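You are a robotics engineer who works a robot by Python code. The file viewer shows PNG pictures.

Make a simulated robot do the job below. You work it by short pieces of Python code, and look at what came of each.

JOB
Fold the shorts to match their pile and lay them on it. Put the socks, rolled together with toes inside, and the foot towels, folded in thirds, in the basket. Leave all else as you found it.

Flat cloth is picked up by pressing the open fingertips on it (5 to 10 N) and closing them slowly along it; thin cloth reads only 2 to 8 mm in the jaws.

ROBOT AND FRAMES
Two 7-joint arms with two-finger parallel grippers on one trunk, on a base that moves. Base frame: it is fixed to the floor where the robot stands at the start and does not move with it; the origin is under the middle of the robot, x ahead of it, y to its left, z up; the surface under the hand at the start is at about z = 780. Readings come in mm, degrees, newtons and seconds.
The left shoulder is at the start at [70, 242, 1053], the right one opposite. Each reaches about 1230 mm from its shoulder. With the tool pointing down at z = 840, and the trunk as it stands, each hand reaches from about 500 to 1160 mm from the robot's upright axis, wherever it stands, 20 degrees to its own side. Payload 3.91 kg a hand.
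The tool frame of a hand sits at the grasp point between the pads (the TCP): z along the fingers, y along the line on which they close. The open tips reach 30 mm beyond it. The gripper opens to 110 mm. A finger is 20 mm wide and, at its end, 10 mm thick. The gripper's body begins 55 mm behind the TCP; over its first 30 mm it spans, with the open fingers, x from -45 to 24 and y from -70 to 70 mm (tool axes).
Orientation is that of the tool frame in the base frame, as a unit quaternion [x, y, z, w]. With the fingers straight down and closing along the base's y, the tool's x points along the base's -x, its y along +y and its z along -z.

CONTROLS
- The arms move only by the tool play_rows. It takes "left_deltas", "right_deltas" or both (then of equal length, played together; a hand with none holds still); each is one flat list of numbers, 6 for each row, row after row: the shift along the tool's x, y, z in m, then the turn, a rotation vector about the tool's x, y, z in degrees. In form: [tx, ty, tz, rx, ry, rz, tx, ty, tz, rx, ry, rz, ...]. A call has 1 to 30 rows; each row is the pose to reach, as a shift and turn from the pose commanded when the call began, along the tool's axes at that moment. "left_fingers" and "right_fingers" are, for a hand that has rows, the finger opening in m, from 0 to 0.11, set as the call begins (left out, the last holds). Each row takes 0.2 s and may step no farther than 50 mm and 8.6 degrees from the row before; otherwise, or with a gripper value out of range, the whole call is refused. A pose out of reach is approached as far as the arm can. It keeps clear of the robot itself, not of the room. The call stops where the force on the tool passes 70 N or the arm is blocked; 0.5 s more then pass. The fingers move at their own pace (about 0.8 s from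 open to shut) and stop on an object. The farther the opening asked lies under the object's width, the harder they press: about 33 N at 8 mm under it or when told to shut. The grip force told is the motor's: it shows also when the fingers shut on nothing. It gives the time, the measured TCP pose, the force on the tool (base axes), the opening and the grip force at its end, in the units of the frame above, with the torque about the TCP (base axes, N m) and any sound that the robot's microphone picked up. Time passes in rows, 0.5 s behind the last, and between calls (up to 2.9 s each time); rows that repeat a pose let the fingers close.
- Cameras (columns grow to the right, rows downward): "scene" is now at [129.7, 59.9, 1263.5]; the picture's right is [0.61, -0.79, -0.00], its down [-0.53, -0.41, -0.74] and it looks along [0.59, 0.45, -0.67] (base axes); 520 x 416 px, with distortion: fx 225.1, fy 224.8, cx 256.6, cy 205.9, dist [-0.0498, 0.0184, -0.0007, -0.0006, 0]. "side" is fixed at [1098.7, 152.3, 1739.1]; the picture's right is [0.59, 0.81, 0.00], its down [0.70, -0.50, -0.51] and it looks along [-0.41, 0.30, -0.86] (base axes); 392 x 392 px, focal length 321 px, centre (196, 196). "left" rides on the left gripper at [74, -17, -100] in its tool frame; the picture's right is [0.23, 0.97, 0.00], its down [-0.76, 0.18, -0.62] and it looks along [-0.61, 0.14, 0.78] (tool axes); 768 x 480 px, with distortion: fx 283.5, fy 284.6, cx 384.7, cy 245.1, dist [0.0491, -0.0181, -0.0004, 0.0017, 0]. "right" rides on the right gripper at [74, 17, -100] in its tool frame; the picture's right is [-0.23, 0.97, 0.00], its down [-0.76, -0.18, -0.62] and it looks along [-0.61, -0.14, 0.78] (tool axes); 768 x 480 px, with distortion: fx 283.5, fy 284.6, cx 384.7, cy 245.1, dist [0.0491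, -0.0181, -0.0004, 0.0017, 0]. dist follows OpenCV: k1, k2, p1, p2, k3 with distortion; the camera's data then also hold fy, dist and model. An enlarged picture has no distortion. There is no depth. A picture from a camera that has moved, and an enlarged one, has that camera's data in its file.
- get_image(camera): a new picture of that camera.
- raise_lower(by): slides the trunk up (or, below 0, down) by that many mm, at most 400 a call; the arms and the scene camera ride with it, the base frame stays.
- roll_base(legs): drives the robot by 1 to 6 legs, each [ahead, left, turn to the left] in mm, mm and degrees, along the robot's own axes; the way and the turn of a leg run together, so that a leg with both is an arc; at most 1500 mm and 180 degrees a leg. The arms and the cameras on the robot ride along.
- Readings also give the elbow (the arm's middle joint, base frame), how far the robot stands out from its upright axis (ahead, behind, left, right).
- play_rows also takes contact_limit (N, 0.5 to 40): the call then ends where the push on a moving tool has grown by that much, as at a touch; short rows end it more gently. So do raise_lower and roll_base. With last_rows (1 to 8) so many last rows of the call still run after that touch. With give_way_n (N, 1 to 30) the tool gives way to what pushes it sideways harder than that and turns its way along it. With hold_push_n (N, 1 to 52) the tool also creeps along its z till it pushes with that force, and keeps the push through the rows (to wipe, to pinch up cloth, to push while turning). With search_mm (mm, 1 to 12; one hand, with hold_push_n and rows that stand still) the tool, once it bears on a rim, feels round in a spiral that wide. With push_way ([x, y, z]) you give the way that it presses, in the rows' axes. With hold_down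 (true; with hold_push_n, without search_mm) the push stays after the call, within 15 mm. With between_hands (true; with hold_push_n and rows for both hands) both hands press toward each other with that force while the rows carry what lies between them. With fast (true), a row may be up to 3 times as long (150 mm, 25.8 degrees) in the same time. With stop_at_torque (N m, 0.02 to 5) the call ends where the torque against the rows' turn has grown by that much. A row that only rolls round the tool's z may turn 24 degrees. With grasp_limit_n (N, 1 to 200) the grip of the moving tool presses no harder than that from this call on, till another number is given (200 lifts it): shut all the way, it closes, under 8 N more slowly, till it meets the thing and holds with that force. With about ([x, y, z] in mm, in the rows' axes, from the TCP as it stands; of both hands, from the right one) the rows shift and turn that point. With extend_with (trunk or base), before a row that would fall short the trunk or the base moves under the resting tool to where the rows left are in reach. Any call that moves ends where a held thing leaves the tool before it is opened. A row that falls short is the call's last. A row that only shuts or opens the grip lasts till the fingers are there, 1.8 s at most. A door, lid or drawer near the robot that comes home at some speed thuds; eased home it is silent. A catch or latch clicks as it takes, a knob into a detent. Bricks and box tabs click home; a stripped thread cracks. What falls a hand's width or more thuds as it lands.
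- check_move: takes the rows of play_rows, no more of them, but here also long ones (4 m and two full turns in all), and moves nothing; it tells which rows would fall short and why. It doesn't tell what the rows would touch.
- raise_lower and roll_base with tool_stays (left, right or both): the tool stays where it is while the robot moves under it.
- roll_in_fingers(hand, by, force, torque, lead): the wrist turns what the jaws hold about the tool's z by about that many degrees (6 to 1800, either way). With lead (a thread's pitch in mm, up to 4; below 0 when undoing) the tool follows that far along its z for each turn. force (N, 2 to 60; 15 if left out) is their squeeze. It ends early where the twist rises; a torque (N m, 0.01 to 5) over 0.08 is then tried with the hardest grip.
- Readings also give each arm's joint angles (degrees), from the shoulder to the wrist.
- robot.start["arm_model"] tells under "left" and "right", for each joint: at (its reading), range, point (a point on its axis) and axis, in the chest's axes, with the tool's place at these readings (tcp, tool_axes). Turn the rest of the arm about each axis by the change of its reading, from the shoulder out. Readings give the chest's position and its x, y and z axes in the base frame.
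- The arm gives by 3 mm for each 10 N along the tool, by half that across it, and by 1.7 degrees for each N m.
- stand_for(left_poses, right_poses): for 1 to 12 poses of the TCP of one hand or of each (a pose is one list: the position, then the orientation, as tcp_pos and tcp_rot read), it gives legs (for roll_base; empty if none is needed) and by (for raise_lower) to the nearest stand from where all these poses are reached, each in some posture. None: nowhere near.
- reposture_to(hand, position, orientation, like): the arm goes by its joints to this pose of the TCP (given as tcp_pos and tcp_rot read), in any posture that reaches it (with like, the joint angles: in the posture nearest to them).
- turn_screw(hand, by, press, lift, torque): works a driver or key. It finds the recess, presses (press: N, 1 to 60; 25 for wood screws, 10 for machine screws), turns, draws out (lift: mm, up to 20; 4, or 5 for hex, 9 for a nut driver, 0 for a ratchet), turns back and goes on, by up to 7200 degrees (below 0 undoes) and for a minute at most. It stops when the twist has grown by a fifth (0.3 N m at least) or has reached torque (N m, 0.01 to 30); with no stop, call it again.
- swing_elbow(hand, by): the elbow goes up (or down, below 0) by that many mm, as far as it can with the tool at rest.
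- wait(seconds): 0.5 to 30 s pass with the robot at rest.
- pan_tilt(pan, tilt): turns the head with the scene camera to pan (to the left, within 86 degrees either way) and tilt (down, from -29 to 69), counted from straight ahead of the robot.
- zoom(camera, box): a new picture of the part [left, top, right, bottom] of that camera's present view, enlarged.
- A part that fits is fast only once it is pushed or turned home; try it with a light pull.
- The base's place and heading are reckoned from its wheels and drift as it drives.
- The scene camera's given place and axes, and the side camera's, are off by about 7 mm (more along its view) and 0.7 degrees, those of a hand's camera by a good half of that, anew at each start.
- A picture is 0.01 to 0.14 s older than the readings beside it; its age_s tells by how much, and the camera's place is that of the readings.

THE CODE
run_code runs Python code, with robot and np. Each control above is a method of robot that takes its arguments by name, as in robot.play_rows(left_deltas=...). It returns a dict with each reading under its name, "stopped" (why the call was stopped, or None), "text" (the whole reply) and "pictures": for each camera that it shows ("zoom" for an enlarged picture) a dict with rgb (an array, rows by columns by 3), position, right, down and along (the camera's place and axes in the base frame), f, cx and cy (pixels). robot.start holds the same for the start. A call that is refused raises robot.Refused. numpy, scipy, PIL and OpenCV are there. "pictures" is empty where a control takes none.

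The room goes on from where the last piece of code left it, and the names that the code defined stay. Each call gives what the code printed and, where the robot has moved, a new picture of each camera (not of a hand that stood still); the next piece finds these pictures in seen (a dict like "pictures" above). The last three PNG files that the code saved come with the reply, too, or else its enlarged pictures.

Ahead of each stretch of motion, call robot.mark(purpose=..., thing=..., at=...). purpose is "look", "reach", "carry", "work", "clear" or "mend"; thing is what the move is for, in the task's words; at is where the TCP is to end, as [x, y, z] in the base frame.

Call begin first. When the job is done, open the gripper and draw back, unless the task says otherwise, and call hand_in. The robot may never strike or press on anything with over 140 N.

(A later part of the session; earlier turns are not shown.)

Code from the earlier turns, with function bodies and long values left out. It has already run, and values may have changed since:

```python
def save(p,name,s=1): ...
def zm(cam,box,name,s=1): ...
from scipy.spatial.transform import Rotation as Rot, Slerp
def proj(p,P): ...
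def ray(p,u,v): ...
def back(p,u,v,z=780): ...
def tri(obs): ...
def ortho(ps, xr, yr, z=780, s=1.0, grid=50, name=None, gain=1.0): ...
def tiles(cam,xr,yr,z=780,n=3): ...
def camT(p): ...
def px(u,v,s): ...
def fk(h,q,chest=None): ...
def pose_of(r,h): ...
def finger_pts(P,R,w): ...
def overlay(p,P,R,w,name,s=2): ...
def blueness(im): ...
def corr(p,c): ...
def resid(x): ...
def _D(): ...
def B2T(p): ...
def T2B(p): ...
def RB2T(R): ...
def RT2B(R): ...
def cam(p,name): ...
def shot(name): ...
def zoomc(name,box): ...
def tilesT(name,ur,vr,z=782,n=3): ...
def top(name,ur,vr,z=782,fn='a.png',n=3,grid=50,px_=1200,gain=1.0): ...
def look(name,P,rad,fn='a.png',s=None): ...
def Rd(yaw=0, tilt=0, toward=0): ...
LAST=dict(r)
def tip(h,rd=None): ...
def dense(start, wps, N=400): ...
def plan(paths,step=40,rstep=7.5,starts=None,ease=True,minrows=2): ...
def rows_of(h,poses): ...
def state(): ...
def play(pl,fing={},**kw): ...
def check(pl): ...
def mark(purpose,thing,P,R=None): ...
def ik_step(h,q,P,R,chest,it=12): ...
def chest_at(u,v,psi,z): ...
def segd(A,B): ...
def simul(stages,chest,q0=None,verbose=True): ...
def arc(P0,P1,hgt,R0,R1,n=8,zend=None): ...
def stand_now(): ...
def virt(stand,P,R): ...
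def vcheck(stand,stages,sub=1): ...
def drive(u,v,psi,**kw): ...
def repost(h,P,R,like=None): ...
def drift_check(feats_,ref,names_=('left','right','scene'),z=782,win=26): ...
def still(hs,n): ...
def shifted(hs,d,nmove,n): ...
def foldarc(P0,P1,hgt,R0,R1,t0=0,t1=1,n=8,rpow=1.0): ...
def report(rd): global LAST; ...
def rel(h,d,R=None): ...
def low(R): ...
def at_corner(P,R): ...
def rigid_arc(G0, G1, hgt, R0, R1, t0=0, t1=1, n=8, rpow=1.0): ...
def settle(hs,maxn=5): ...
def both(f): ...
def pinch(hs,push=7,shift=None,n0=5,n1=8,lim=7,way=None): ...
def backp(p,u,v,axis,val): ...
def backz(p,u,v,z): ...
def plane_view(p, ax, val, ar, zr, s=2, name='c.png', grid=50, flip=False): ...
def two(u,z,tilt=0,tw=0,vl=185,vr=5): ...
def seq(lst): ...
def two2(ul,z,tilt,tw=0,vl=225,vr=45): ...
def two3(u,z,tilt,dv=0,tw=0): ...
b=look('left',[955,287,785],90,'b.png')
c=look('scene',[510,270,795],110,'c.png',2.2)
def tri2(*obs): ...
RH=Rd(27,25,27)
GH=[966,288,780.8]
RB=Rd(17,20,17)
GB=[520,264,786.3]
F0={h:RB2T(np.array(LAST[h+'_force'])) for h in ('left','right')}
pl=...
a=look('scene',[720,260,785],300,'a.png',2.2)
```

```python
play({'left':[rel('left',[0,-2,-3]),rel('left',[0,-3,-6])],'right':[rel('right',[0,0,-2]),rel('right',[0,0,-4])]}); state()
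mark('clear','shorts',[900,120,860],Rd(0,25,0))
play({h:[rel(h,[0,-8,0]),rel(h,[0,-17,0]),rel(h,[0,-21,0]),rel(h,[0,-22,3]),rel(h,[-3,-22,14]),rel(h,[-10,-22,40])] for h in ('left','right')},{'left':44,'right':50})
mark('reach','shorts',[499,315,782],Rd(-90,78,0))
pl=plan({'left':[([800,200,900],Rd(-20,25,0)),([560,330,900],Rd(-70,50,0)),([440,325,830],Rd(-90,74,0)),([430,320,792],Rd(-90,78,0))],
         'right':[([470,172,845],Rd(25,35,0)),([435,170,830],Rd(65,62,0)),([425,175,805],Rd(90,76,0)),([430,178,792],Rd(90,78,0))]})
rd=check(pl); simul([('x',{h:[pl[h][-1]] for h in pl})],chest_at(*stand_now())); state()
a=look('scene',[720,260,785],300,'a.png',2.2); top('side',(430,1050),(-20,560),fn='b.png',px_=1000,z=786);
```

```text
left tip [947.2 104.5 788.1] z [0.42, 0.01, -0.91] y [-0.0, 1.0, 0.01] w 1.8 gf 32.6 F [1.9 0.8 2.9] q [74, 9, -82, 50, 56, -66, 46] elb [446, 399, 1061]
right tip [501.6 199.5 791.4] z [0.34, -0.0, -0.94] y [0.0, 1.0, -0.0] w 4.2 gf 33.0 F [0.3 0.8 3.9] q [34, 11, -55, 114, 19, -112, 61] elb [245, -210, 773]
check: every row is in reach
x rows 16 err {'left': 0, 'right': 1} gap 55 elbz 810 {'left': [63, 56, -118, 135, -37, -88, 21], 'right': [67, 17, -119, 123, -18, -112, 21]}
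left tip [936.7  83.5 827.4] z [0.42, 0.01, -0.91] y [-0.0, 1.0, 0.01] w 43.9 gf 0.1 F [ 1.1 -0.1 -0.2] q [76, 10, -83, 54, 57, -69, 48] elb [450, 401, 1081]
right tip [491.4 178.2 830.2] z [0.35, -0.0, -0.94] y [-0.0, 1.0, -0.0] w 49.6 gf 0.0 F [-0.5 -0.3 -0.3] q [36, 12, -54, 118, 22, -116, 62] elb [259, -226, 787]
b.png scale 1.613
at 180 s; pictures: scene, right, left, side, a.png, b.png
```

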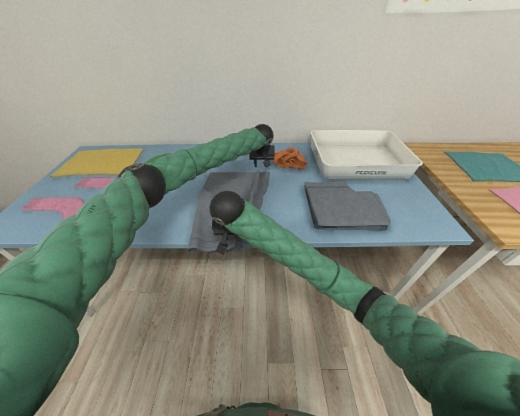

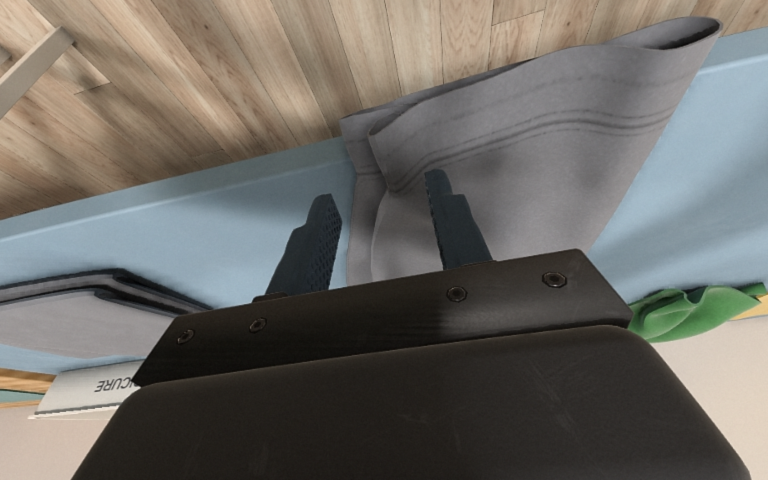

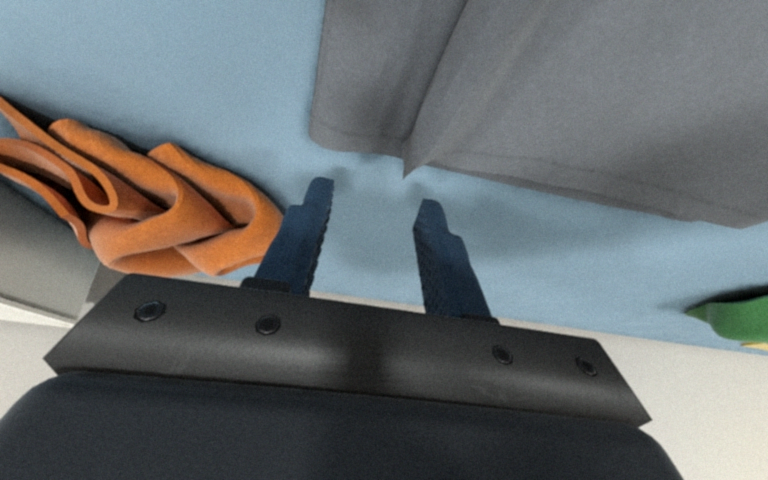

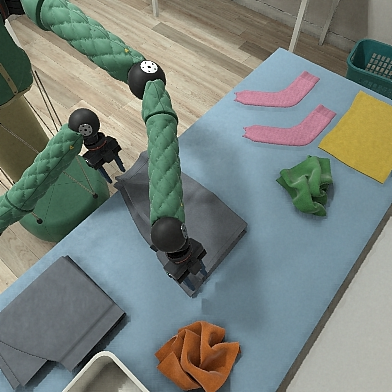

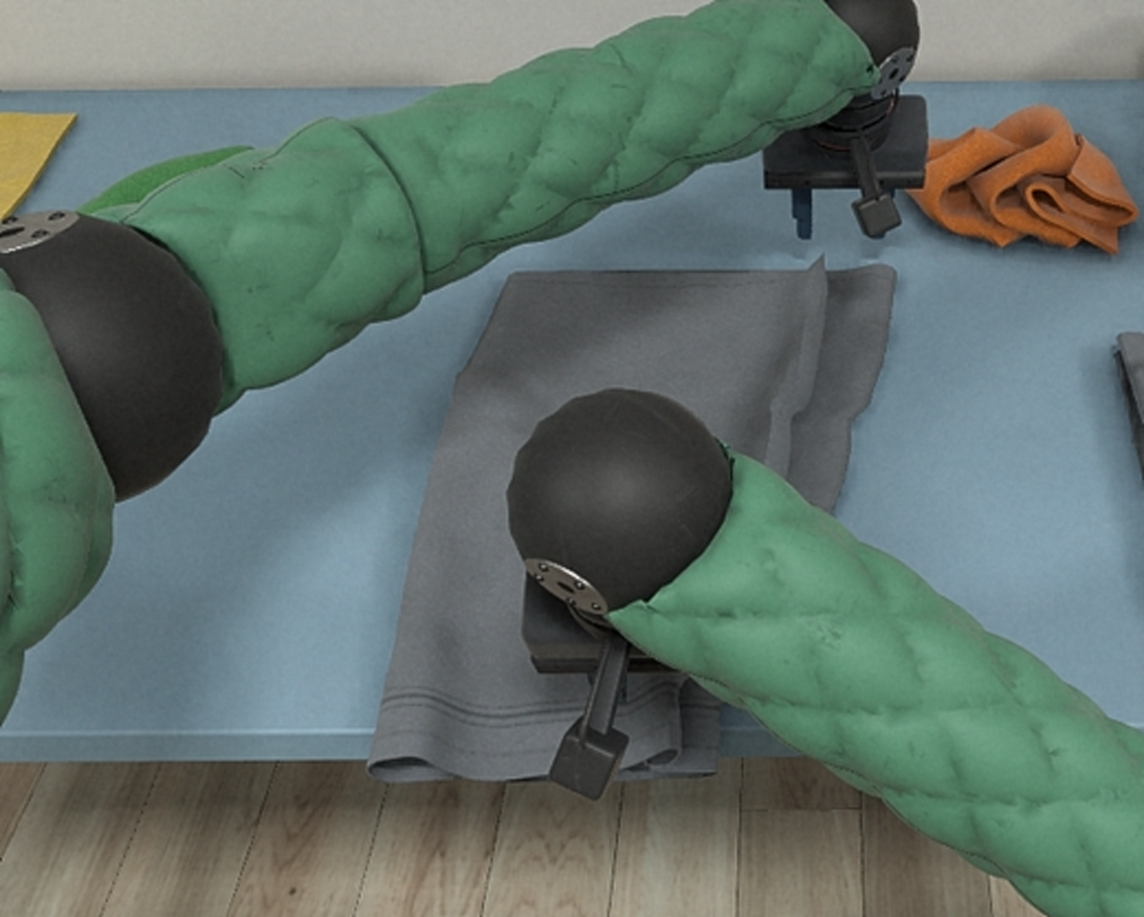

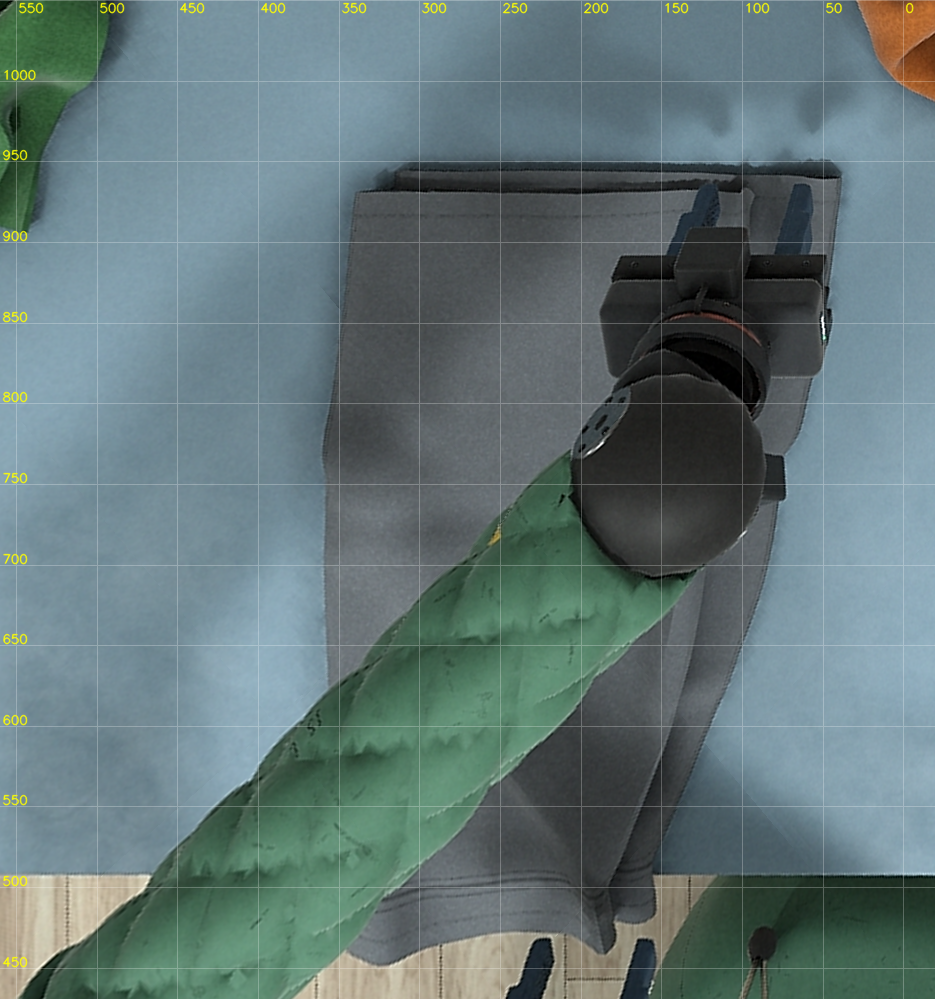

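```python
def Rz(a): return Rot.from_euler('z',a,degrees=True).as_matrix()
TOE=7
RLf=Rz(-TOE)@Rd(-90,78,0); RRf=Rz(TOE)@Rd(90,78,0)
pl=plan({'left':[([820,210,910],Rd(-20,25,0)),([580,380,910],Rd(-70,50,0)),([440,345,835],Rz(-TOE)@Rd(-90,74,0)),([425,330,795],RLf),([445,326,785],RLf)],
         'right':[([462,165,848],Rd(25,38,0)),([430,160,830],Rd(65,62,0)),([420,170,805],Rz(TOE)@Rd(90,76,0)),([425,178,792],RRf),([445,181,785],RRf)]})
rd=check(pl)
if 'every row' in rd['text']: play(pl,{'left':66,'right':66}); state()
a=look('right',[485,185,785],80,'a.png'); top('side',(430,1050),(-20,560),fn='b.png',px_=1000,z=786); c=look('scene',[700,220,785],260,'c.png',2.3)
```

```text
check: every row is in reach
left tip [445.9 325.6 783.7] z [0.97, -0.12, -0.21] y [0.21, -0.02, 0.98] w 65.8 gf 0.1 F [2.2 2.  0.4] q [58, 61, -111, 134, -41, -75, 19] elb [167, 803, 1038]
right tip [445.2 181.  784.2] z [0.97, 0.12, -0.21] y [-0.21, -0.02, -0.98] w 65.7 gf 0.0 F [-1.4 -0.2 -0.3] q [62, 22, -114, 124, -26, -101, 14] elb [372, -311, 953]
b.png scale 1.613
at 186 s; pictures: scene, right, left, side, a.png, b.png, c.png
```

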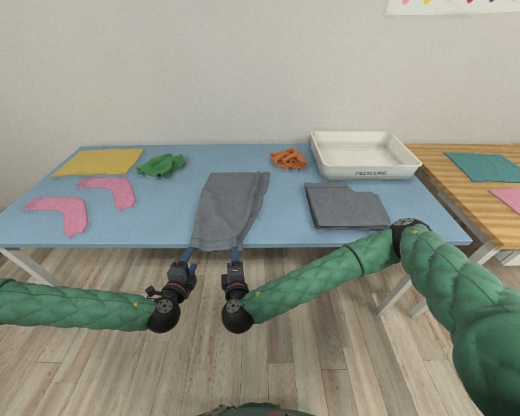

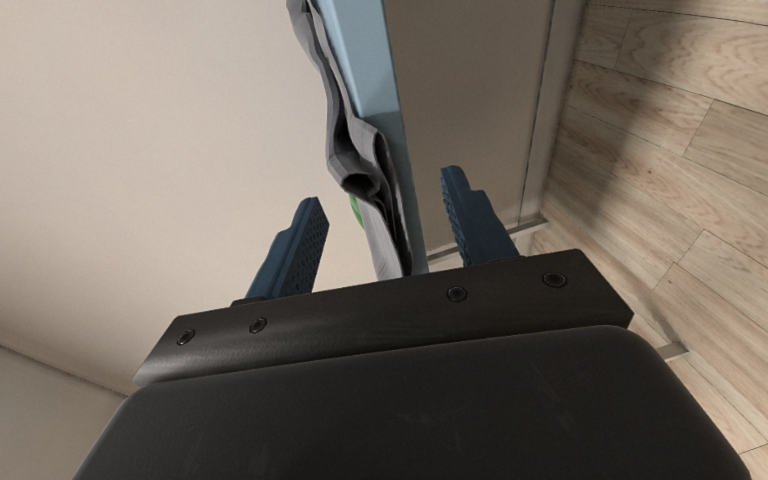

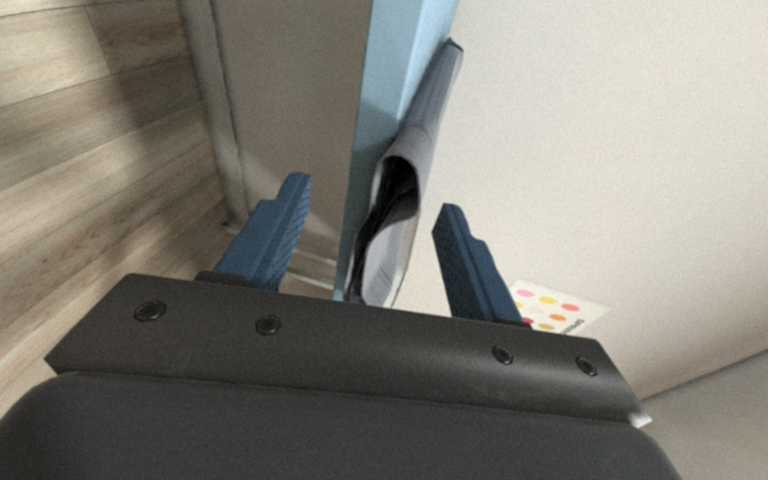

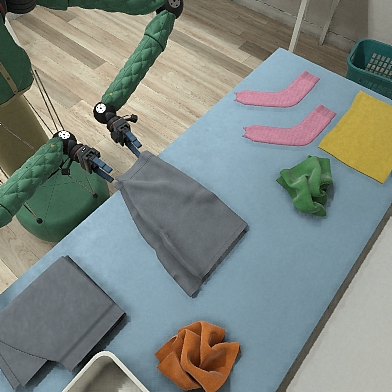

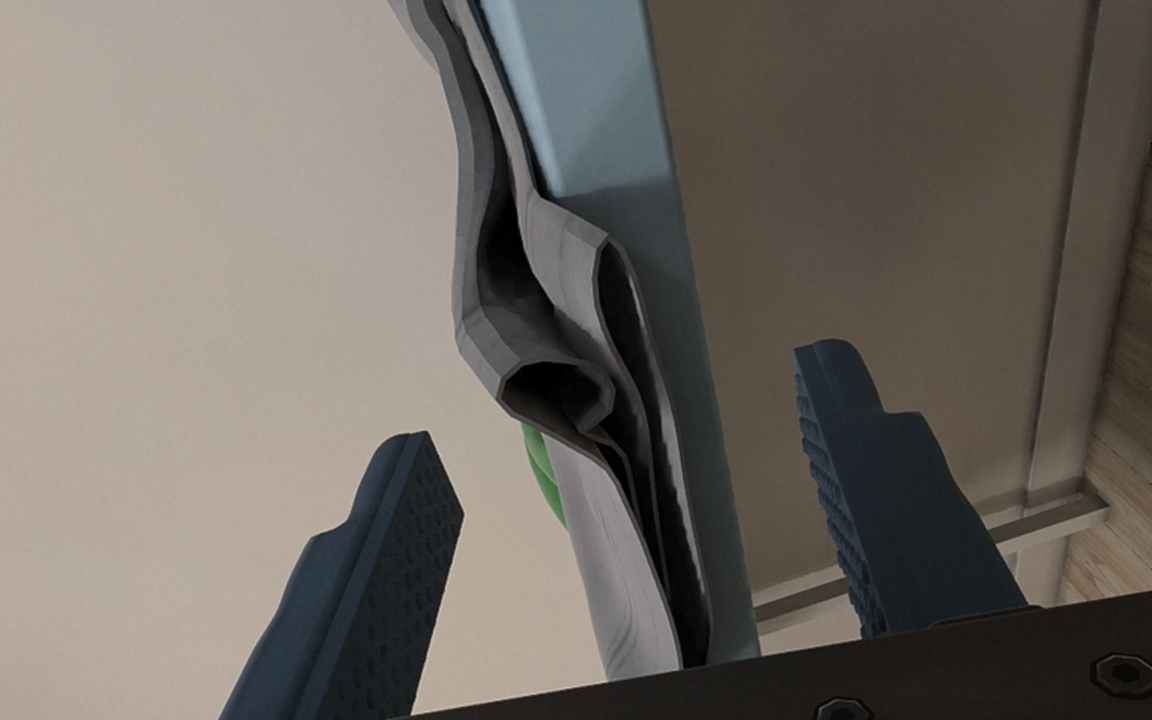

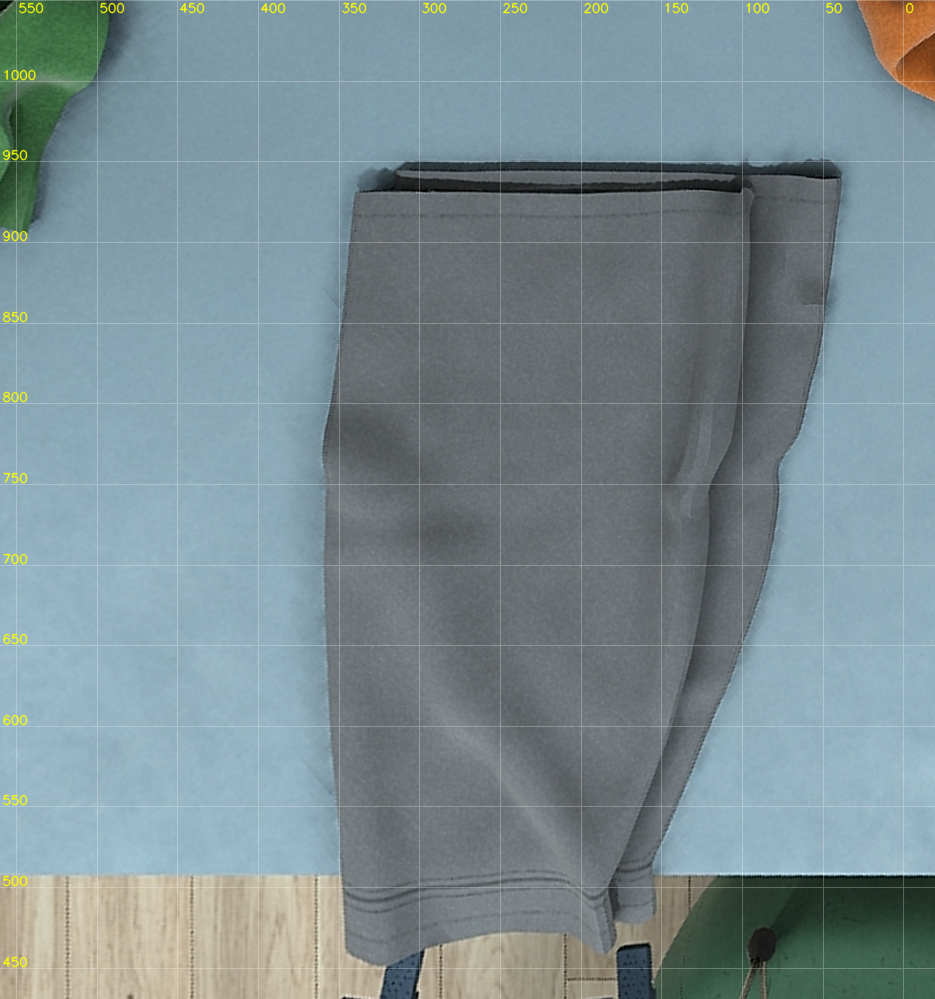

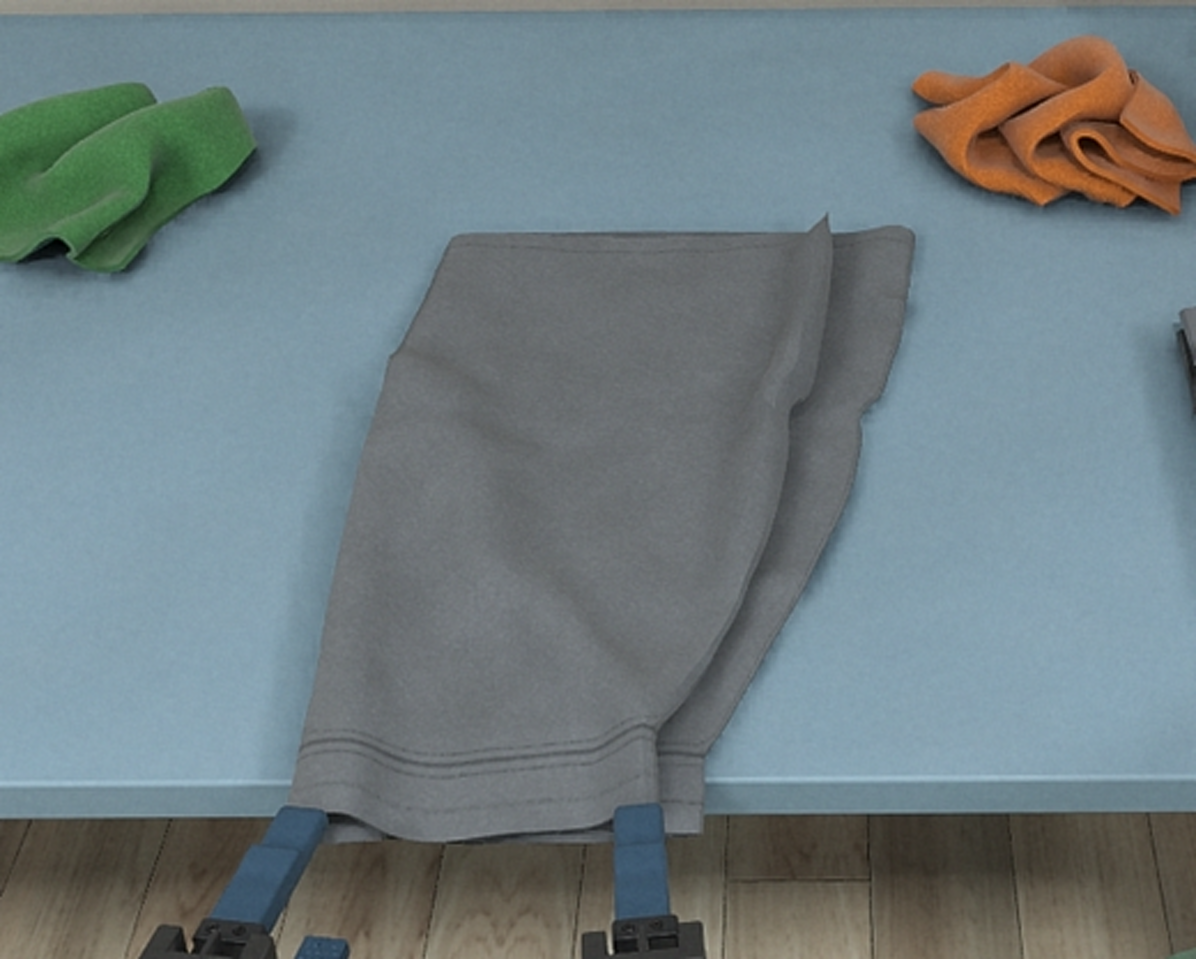

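```python
play(plan({'left':[([470,324,784],RLf),([498,322,783],RLf)],'right':[([462,198,784],RRf),([498,204,783],RRf)]},step=16))
play(still(['left','right'],5),{'left':0,'right':0},grasp_limit_n=200); state()
def band(u,z,tilt,vl):
    Q=Rot.from_rotvec([0,np.radians(78-tilt),0]).as_matrix()
    return {'left':([u,vl,z],Q@RLf),'right':([u,vl-118,z],Q@RRf)}
print(band(0,0,0,0)['left'][1][:,2])
ok=all(2.5<LAST[h+'_gripper_width']<9 for h in ('left','right'))
if ok:
    mark('carry','shorts',[800,-141,825],band(0,0,-25,0)['left'][1])
    pl=plan(seq([band(498,830,72,322),band(560,960,45,310),band(650,1130,20,290),band(720,1285,5,260)]),step=36)
    rd=check(pl)
    if 'every row' in rd['text']:
        play(pl); report(robot.wait(seconds=0.5)); state()
        a=look('scene',[720,190,1040],300,'a.png',2.2); b=look('side',[720,190,1000],260,'b.png',2.8)
```

```text
left tip [498.5 322.5 784.6] z [0.97, -0.12, -0.21] y [0.2, -0.03, 0.98] w 5.0 gf 33.8 F [3.  2.1 4.8] q [60, 59, -109, 130, -38, -72, 19] elb [187, 793, 1041]
right tip [498.3 203.8 784.3] z [0.97, 0.12, -0.2] y [-0.2, -0.03, -0.98] w 5.5 gf 33.0 F [-0.5  0.4  3.1] q [64, 20, -111, 118, -24, -96, 14] elb [384, -295, 965]
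[-0.  -0.1 -1. ]
check: every row is in reach
left tip [ 721.1  260.3 1283.2] z [0.08, -0.12, -0.99] y [1.0, -0.02, 0.09] w 4.8 gf 32.6 F [ 0.1 -0.8 -1.3] q [111, 36, -89, 84, 106, -96, -41] elb [355, 633, 1370]
right tip [ 722.8  140.9 1282. ] z [0.09, 0.12, -0.99] y [-1.0, -0.02, -0.09] w 5.2 gf 33.2 F [-0.8  0.3 -1.9] q [102, 18, -74, 77, 96, -103, -31] elb [434, -276, 1320]
at 194 s; pictures: scene, right, left, side, a.png, b.png
```

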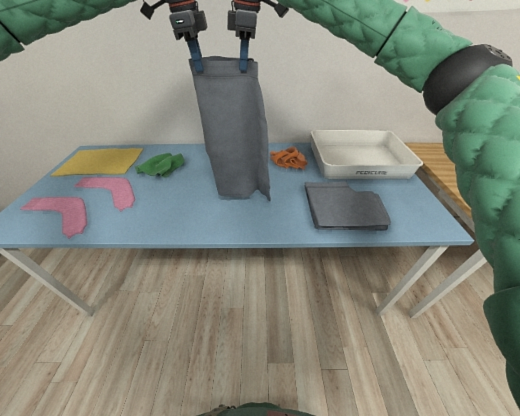

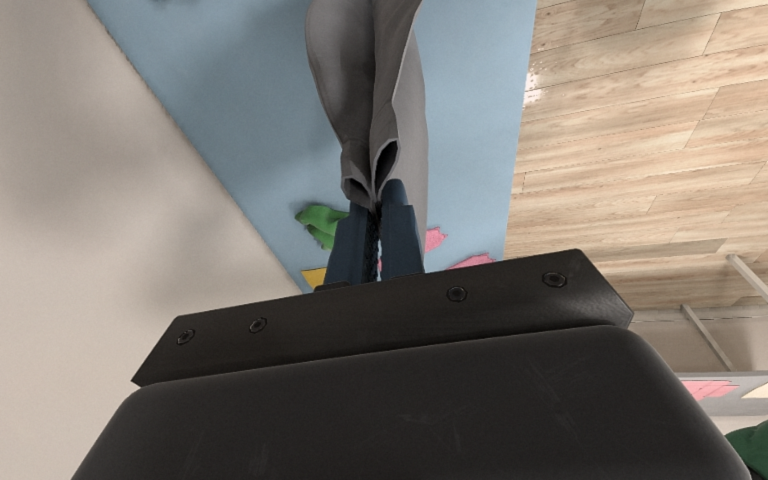

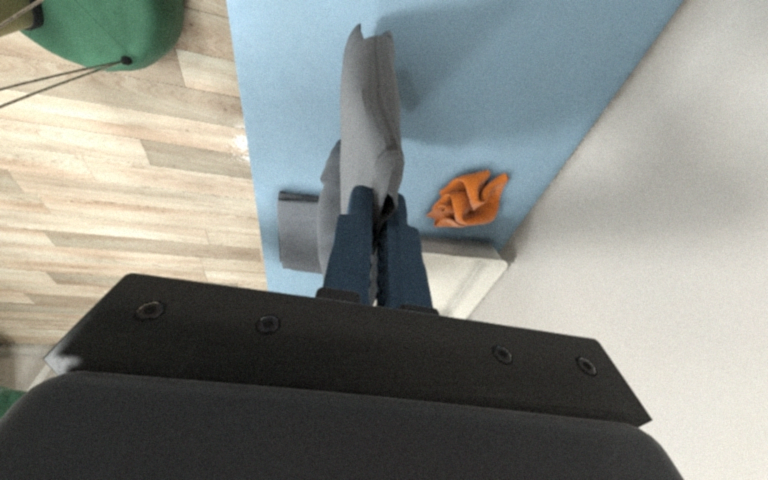

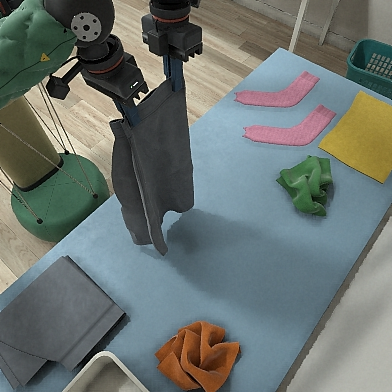

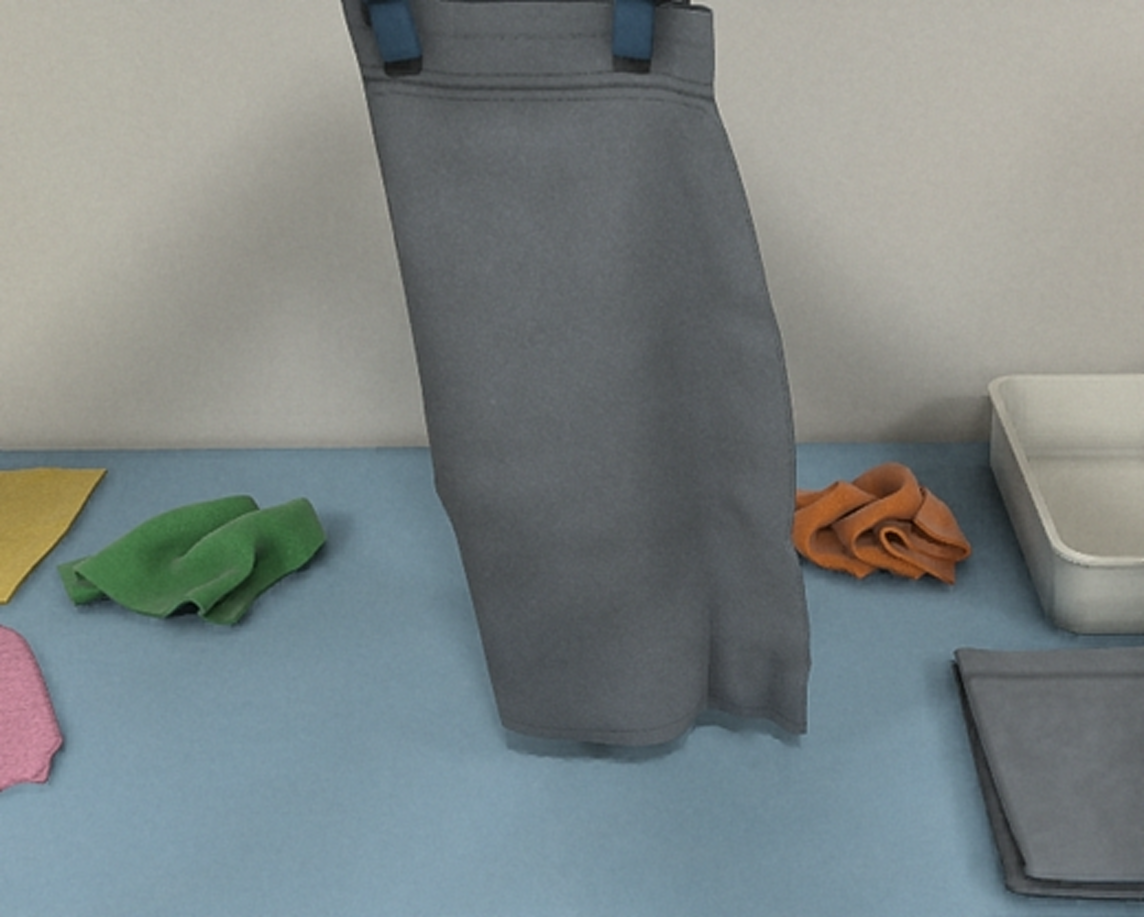

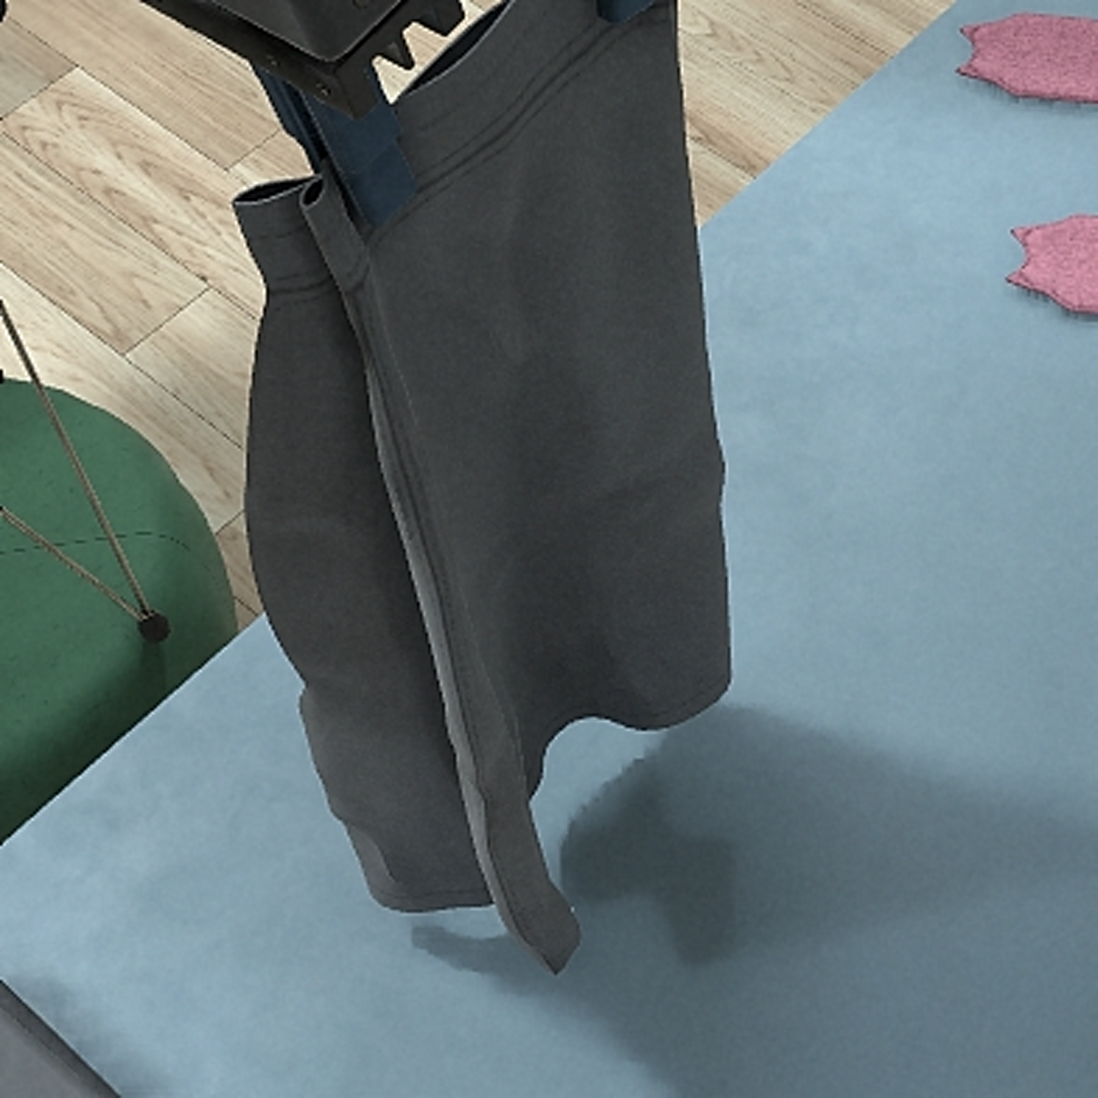

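```python
for nm,(u,v) in dict(nearcorner=(378,903),nearhem=(480,905),farcorner=(556,972),far2=(578,935),far3=(535,795),flute=(590,716),f2=(660,730),left=(730,690)).items(): print(nm,backz(b,u,v,835))
for nm,(u,v) in dict(l=(505,730),mid=(640,745),fl=(710,708),r=(805,733)).items(): print(nm,backz(a,u,v,835))
drive(-80,-230,0); state()
```

```text
nearcorner [714.4  42.3 835. ]
nearhem [755.8  75.8 835. ]
farcorner [810.9  74.6 835. ]
far2 [805.9  96.5 835. ]
far3 [734.3 140.  835. ]
flute [724.5 194.4 835. ]
f2 [759.7 212.7 835. ]
left [772.9 256.3 835. ]
l [691.1 259.6 835. ]
mid [672.8 154.8 835. ]
fl [716.5 101.5 835. ]
r [685.8  28.9 835. ]
stand [ -75.9 -234.6    0.1 1202.3]
left tip [ 787.5  -77.1 1282.8] z [0.08, -0.12, -0.99] y [1.0, -0.02, 0.09] w 4.8 gf 32.8 F [-0.1 -0.6 -0.7] q [111, 36, -89, 84, 106, -96, -41] elb [421, 297, 1371]
right tip [ 789.1 -196.3 1281.9] z [0.09, 0.12, -0.99] y [-1.0, -0.02, -0.09] w 5.2 gf 33.6 F [-0.3 -0.3 -1.9] q [102, 18, -74, 77, 95, -103, -31] elb [501, -614, 1320]
at 200 s; pictures: scene, right, left, side
```

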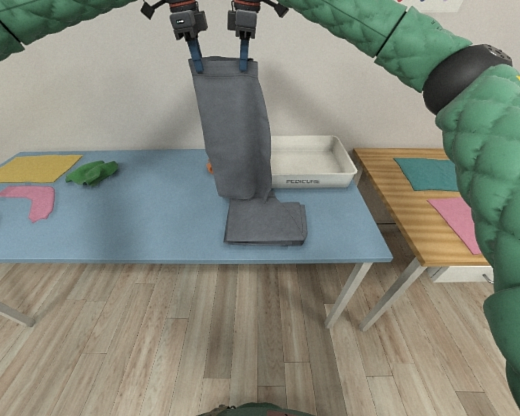

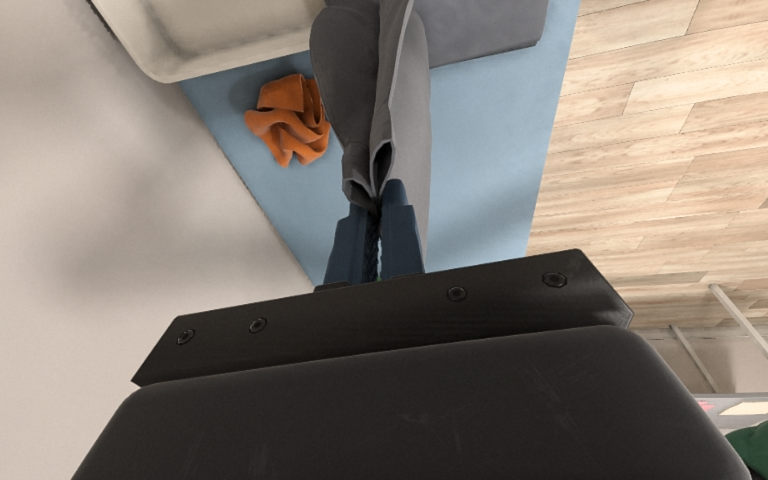

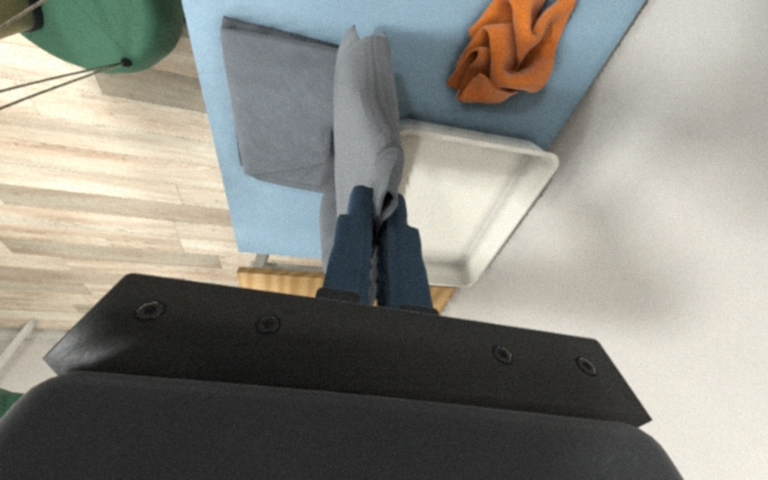

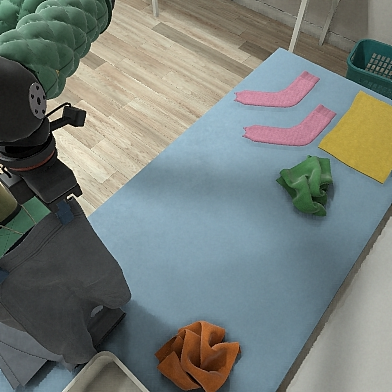

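```python
c1=seq([band(815,1325,8,-125),band(850,1325,12,-149),band(852,1262,12,-149),band(800,1228,14,-149),band(690,1190,16,-149)])
c2=seq([band(620,1140,12,-149),band(578,1065,5,-147),band(620,1020,-8,-145),band(700,950,-18,-143),band(770,872,-24,-142),band(800,828,-25,-142)])
rd=check({h:c1[h]+c2[h] for h in c1})
if 'every row' in rd['text']:
    play(plan(c1,step=18)); state()
    a=look('scene',[740,-260,860],260,'a.png',2.2); b=look('side',[760,-260,800],190,'b.png',2.8)
```

```text
check: every row is in reach
left tip [ 689.2 -148.8 1190.1] z [0.27, -0.12, -0.95] y [0.96, -0.02, 0.28] w 4.8 gf 33.3 F [ 0.7 -1.5 -1. ] q [109, 40, -91, 108, 94, -84, -23] elb [407, 329, 1343]
right tip [ 689.  -268.3 1190.7] z [0.28, 0.12, -0.95] y [-0.96, -0.02, -0.28] w 5.2 gf 32.7 F [-0.3  0.9 -1.7] q [96, 34, -74, 107, 86, -95, -20] elb [455, -745, 1261]
at 209 s; pictures: scene, right, left, side, a.png, b.png
```

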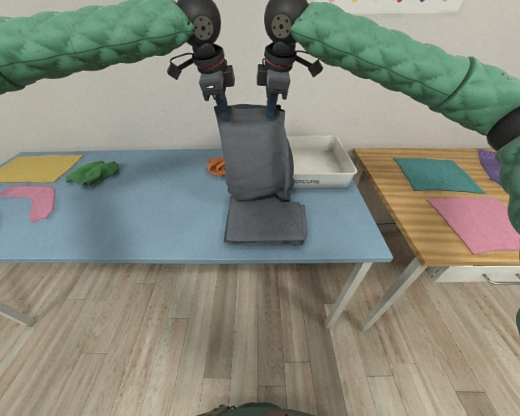

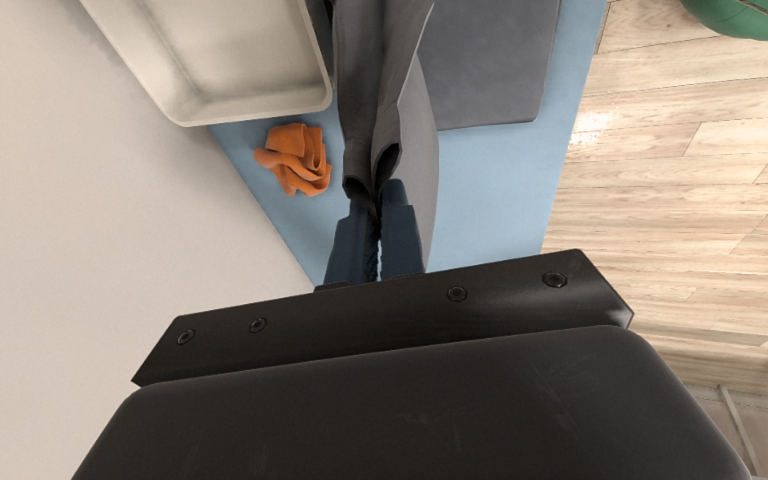

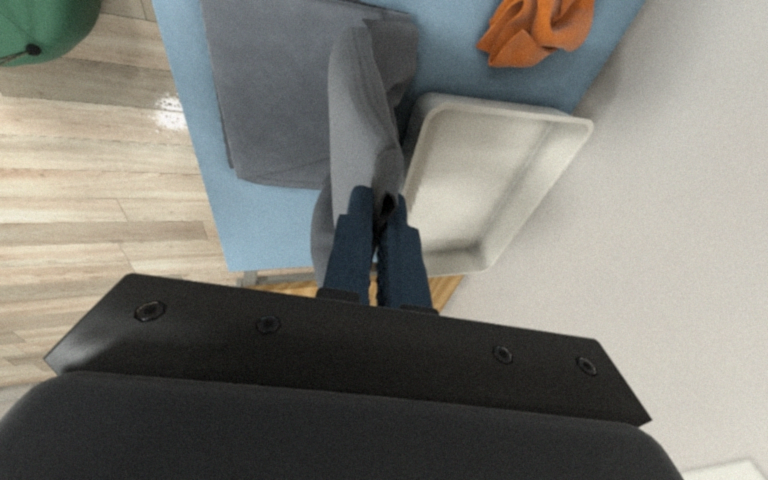

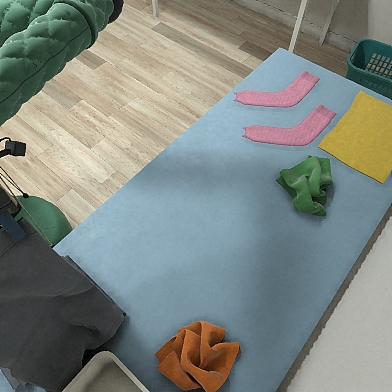

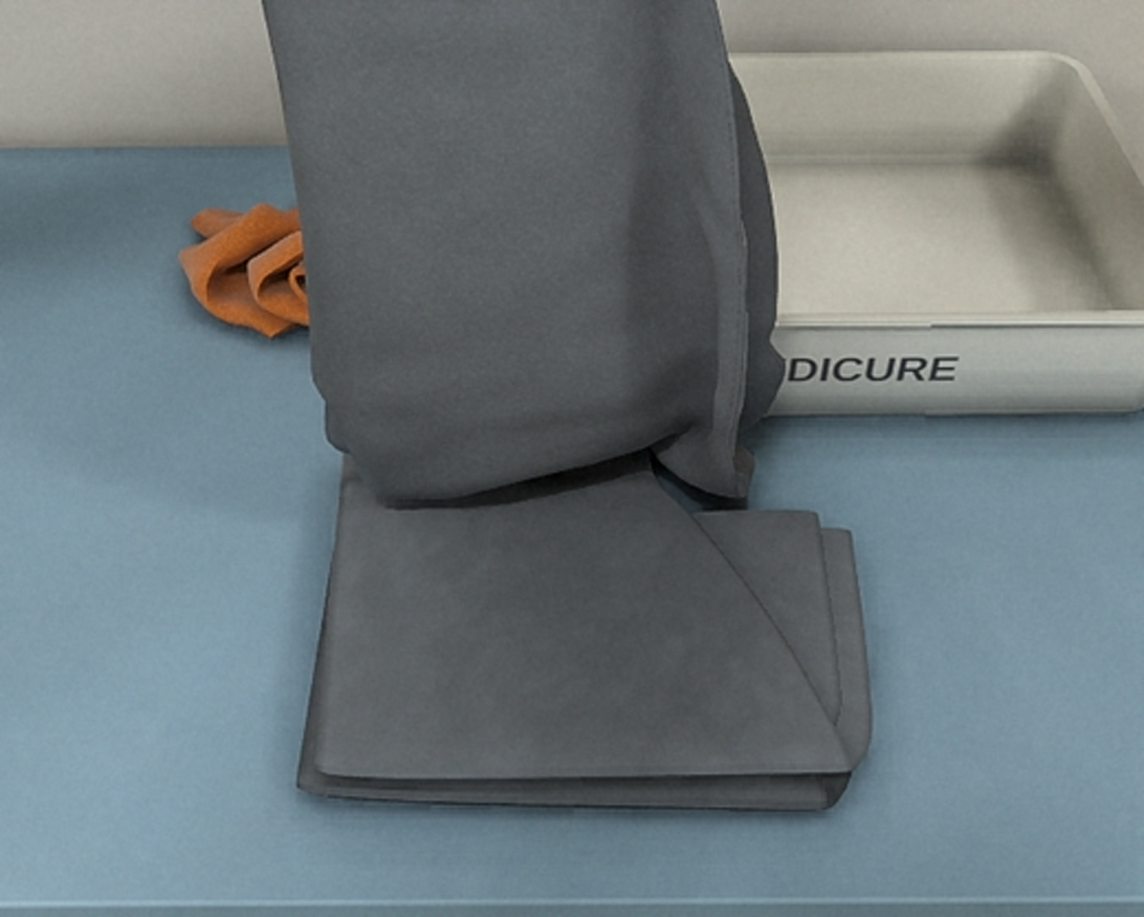

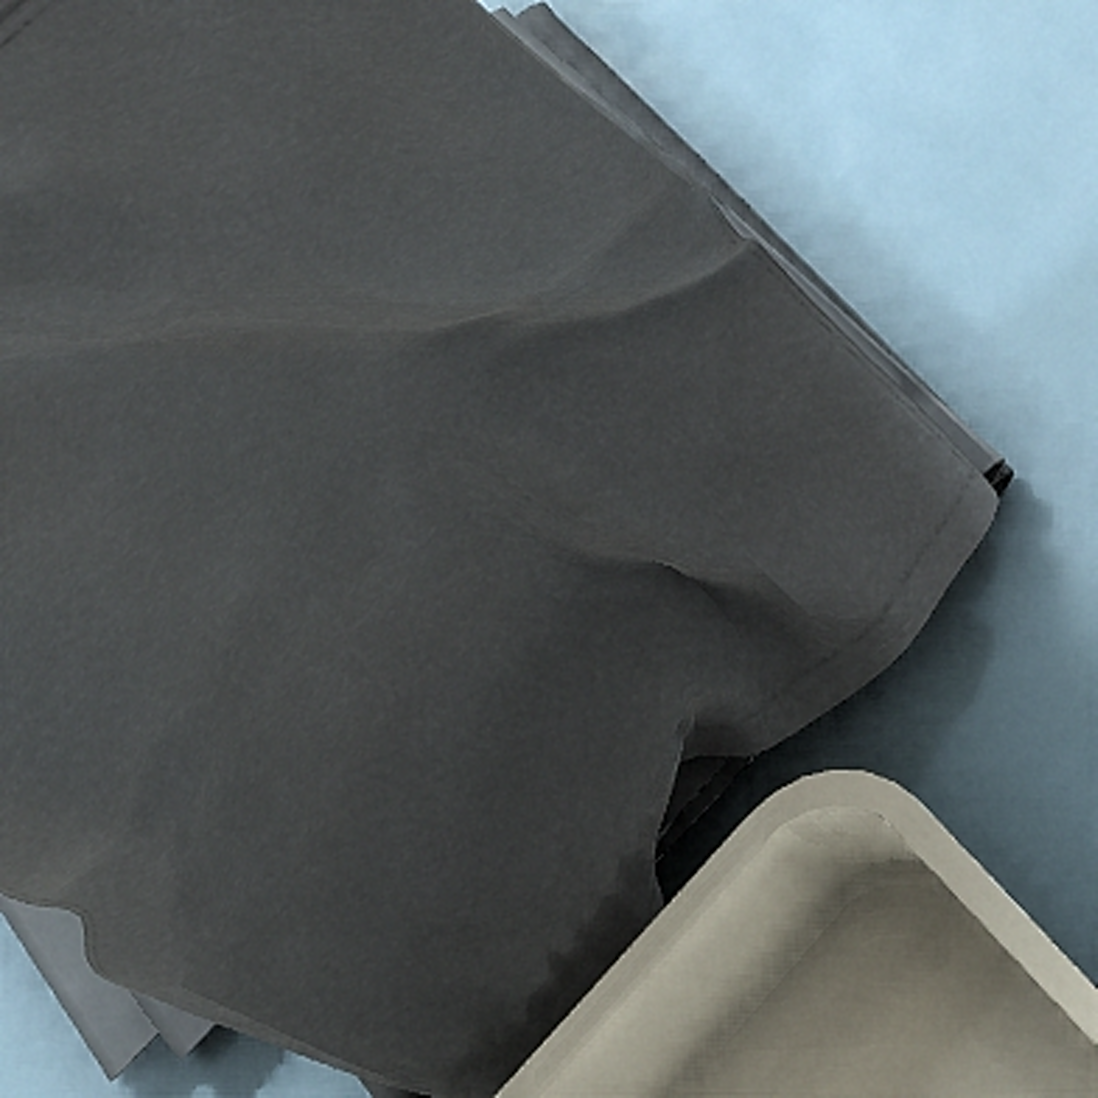

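```python
play(plan(seq([band(660,1200,16,-152),band(615,1185,16,-152)]),step=14)); state()
a=look('scene',[700,-260,860],260,'a.png',2.2); top('side',(520,900),(-480,-60),fn='b.png',px_=1000,z=803); p=zoomc('left',[230,0,480,200]); save(p,'c.png',1.5)
```

```text
left tip [ 615.4 -152.2 1185.2] z [0.27, -0.12, -0.96] y [0.96, -0.03, 0.28] w 4.8 gf 32.6 F [ 0.8  0.1 -1.4] q [110, 42, -90, 118, 95, -84, -16] elb [392, 347, 1348]
right tip [ 615.4 -269.9 1184.5] z [0.27, 0.12, -0.96] y [-0.96, -0.02, -0.27] w 5.2 gf 32.9 F [-0.1  0.  -1.3] q [96, 36, -74, 116, 88, -96, -13] elb [443, -766, 1261]
b.png scale 2.381
at 212 s; pictures: scene, right, left, side, a.png, b.png, c.png
```

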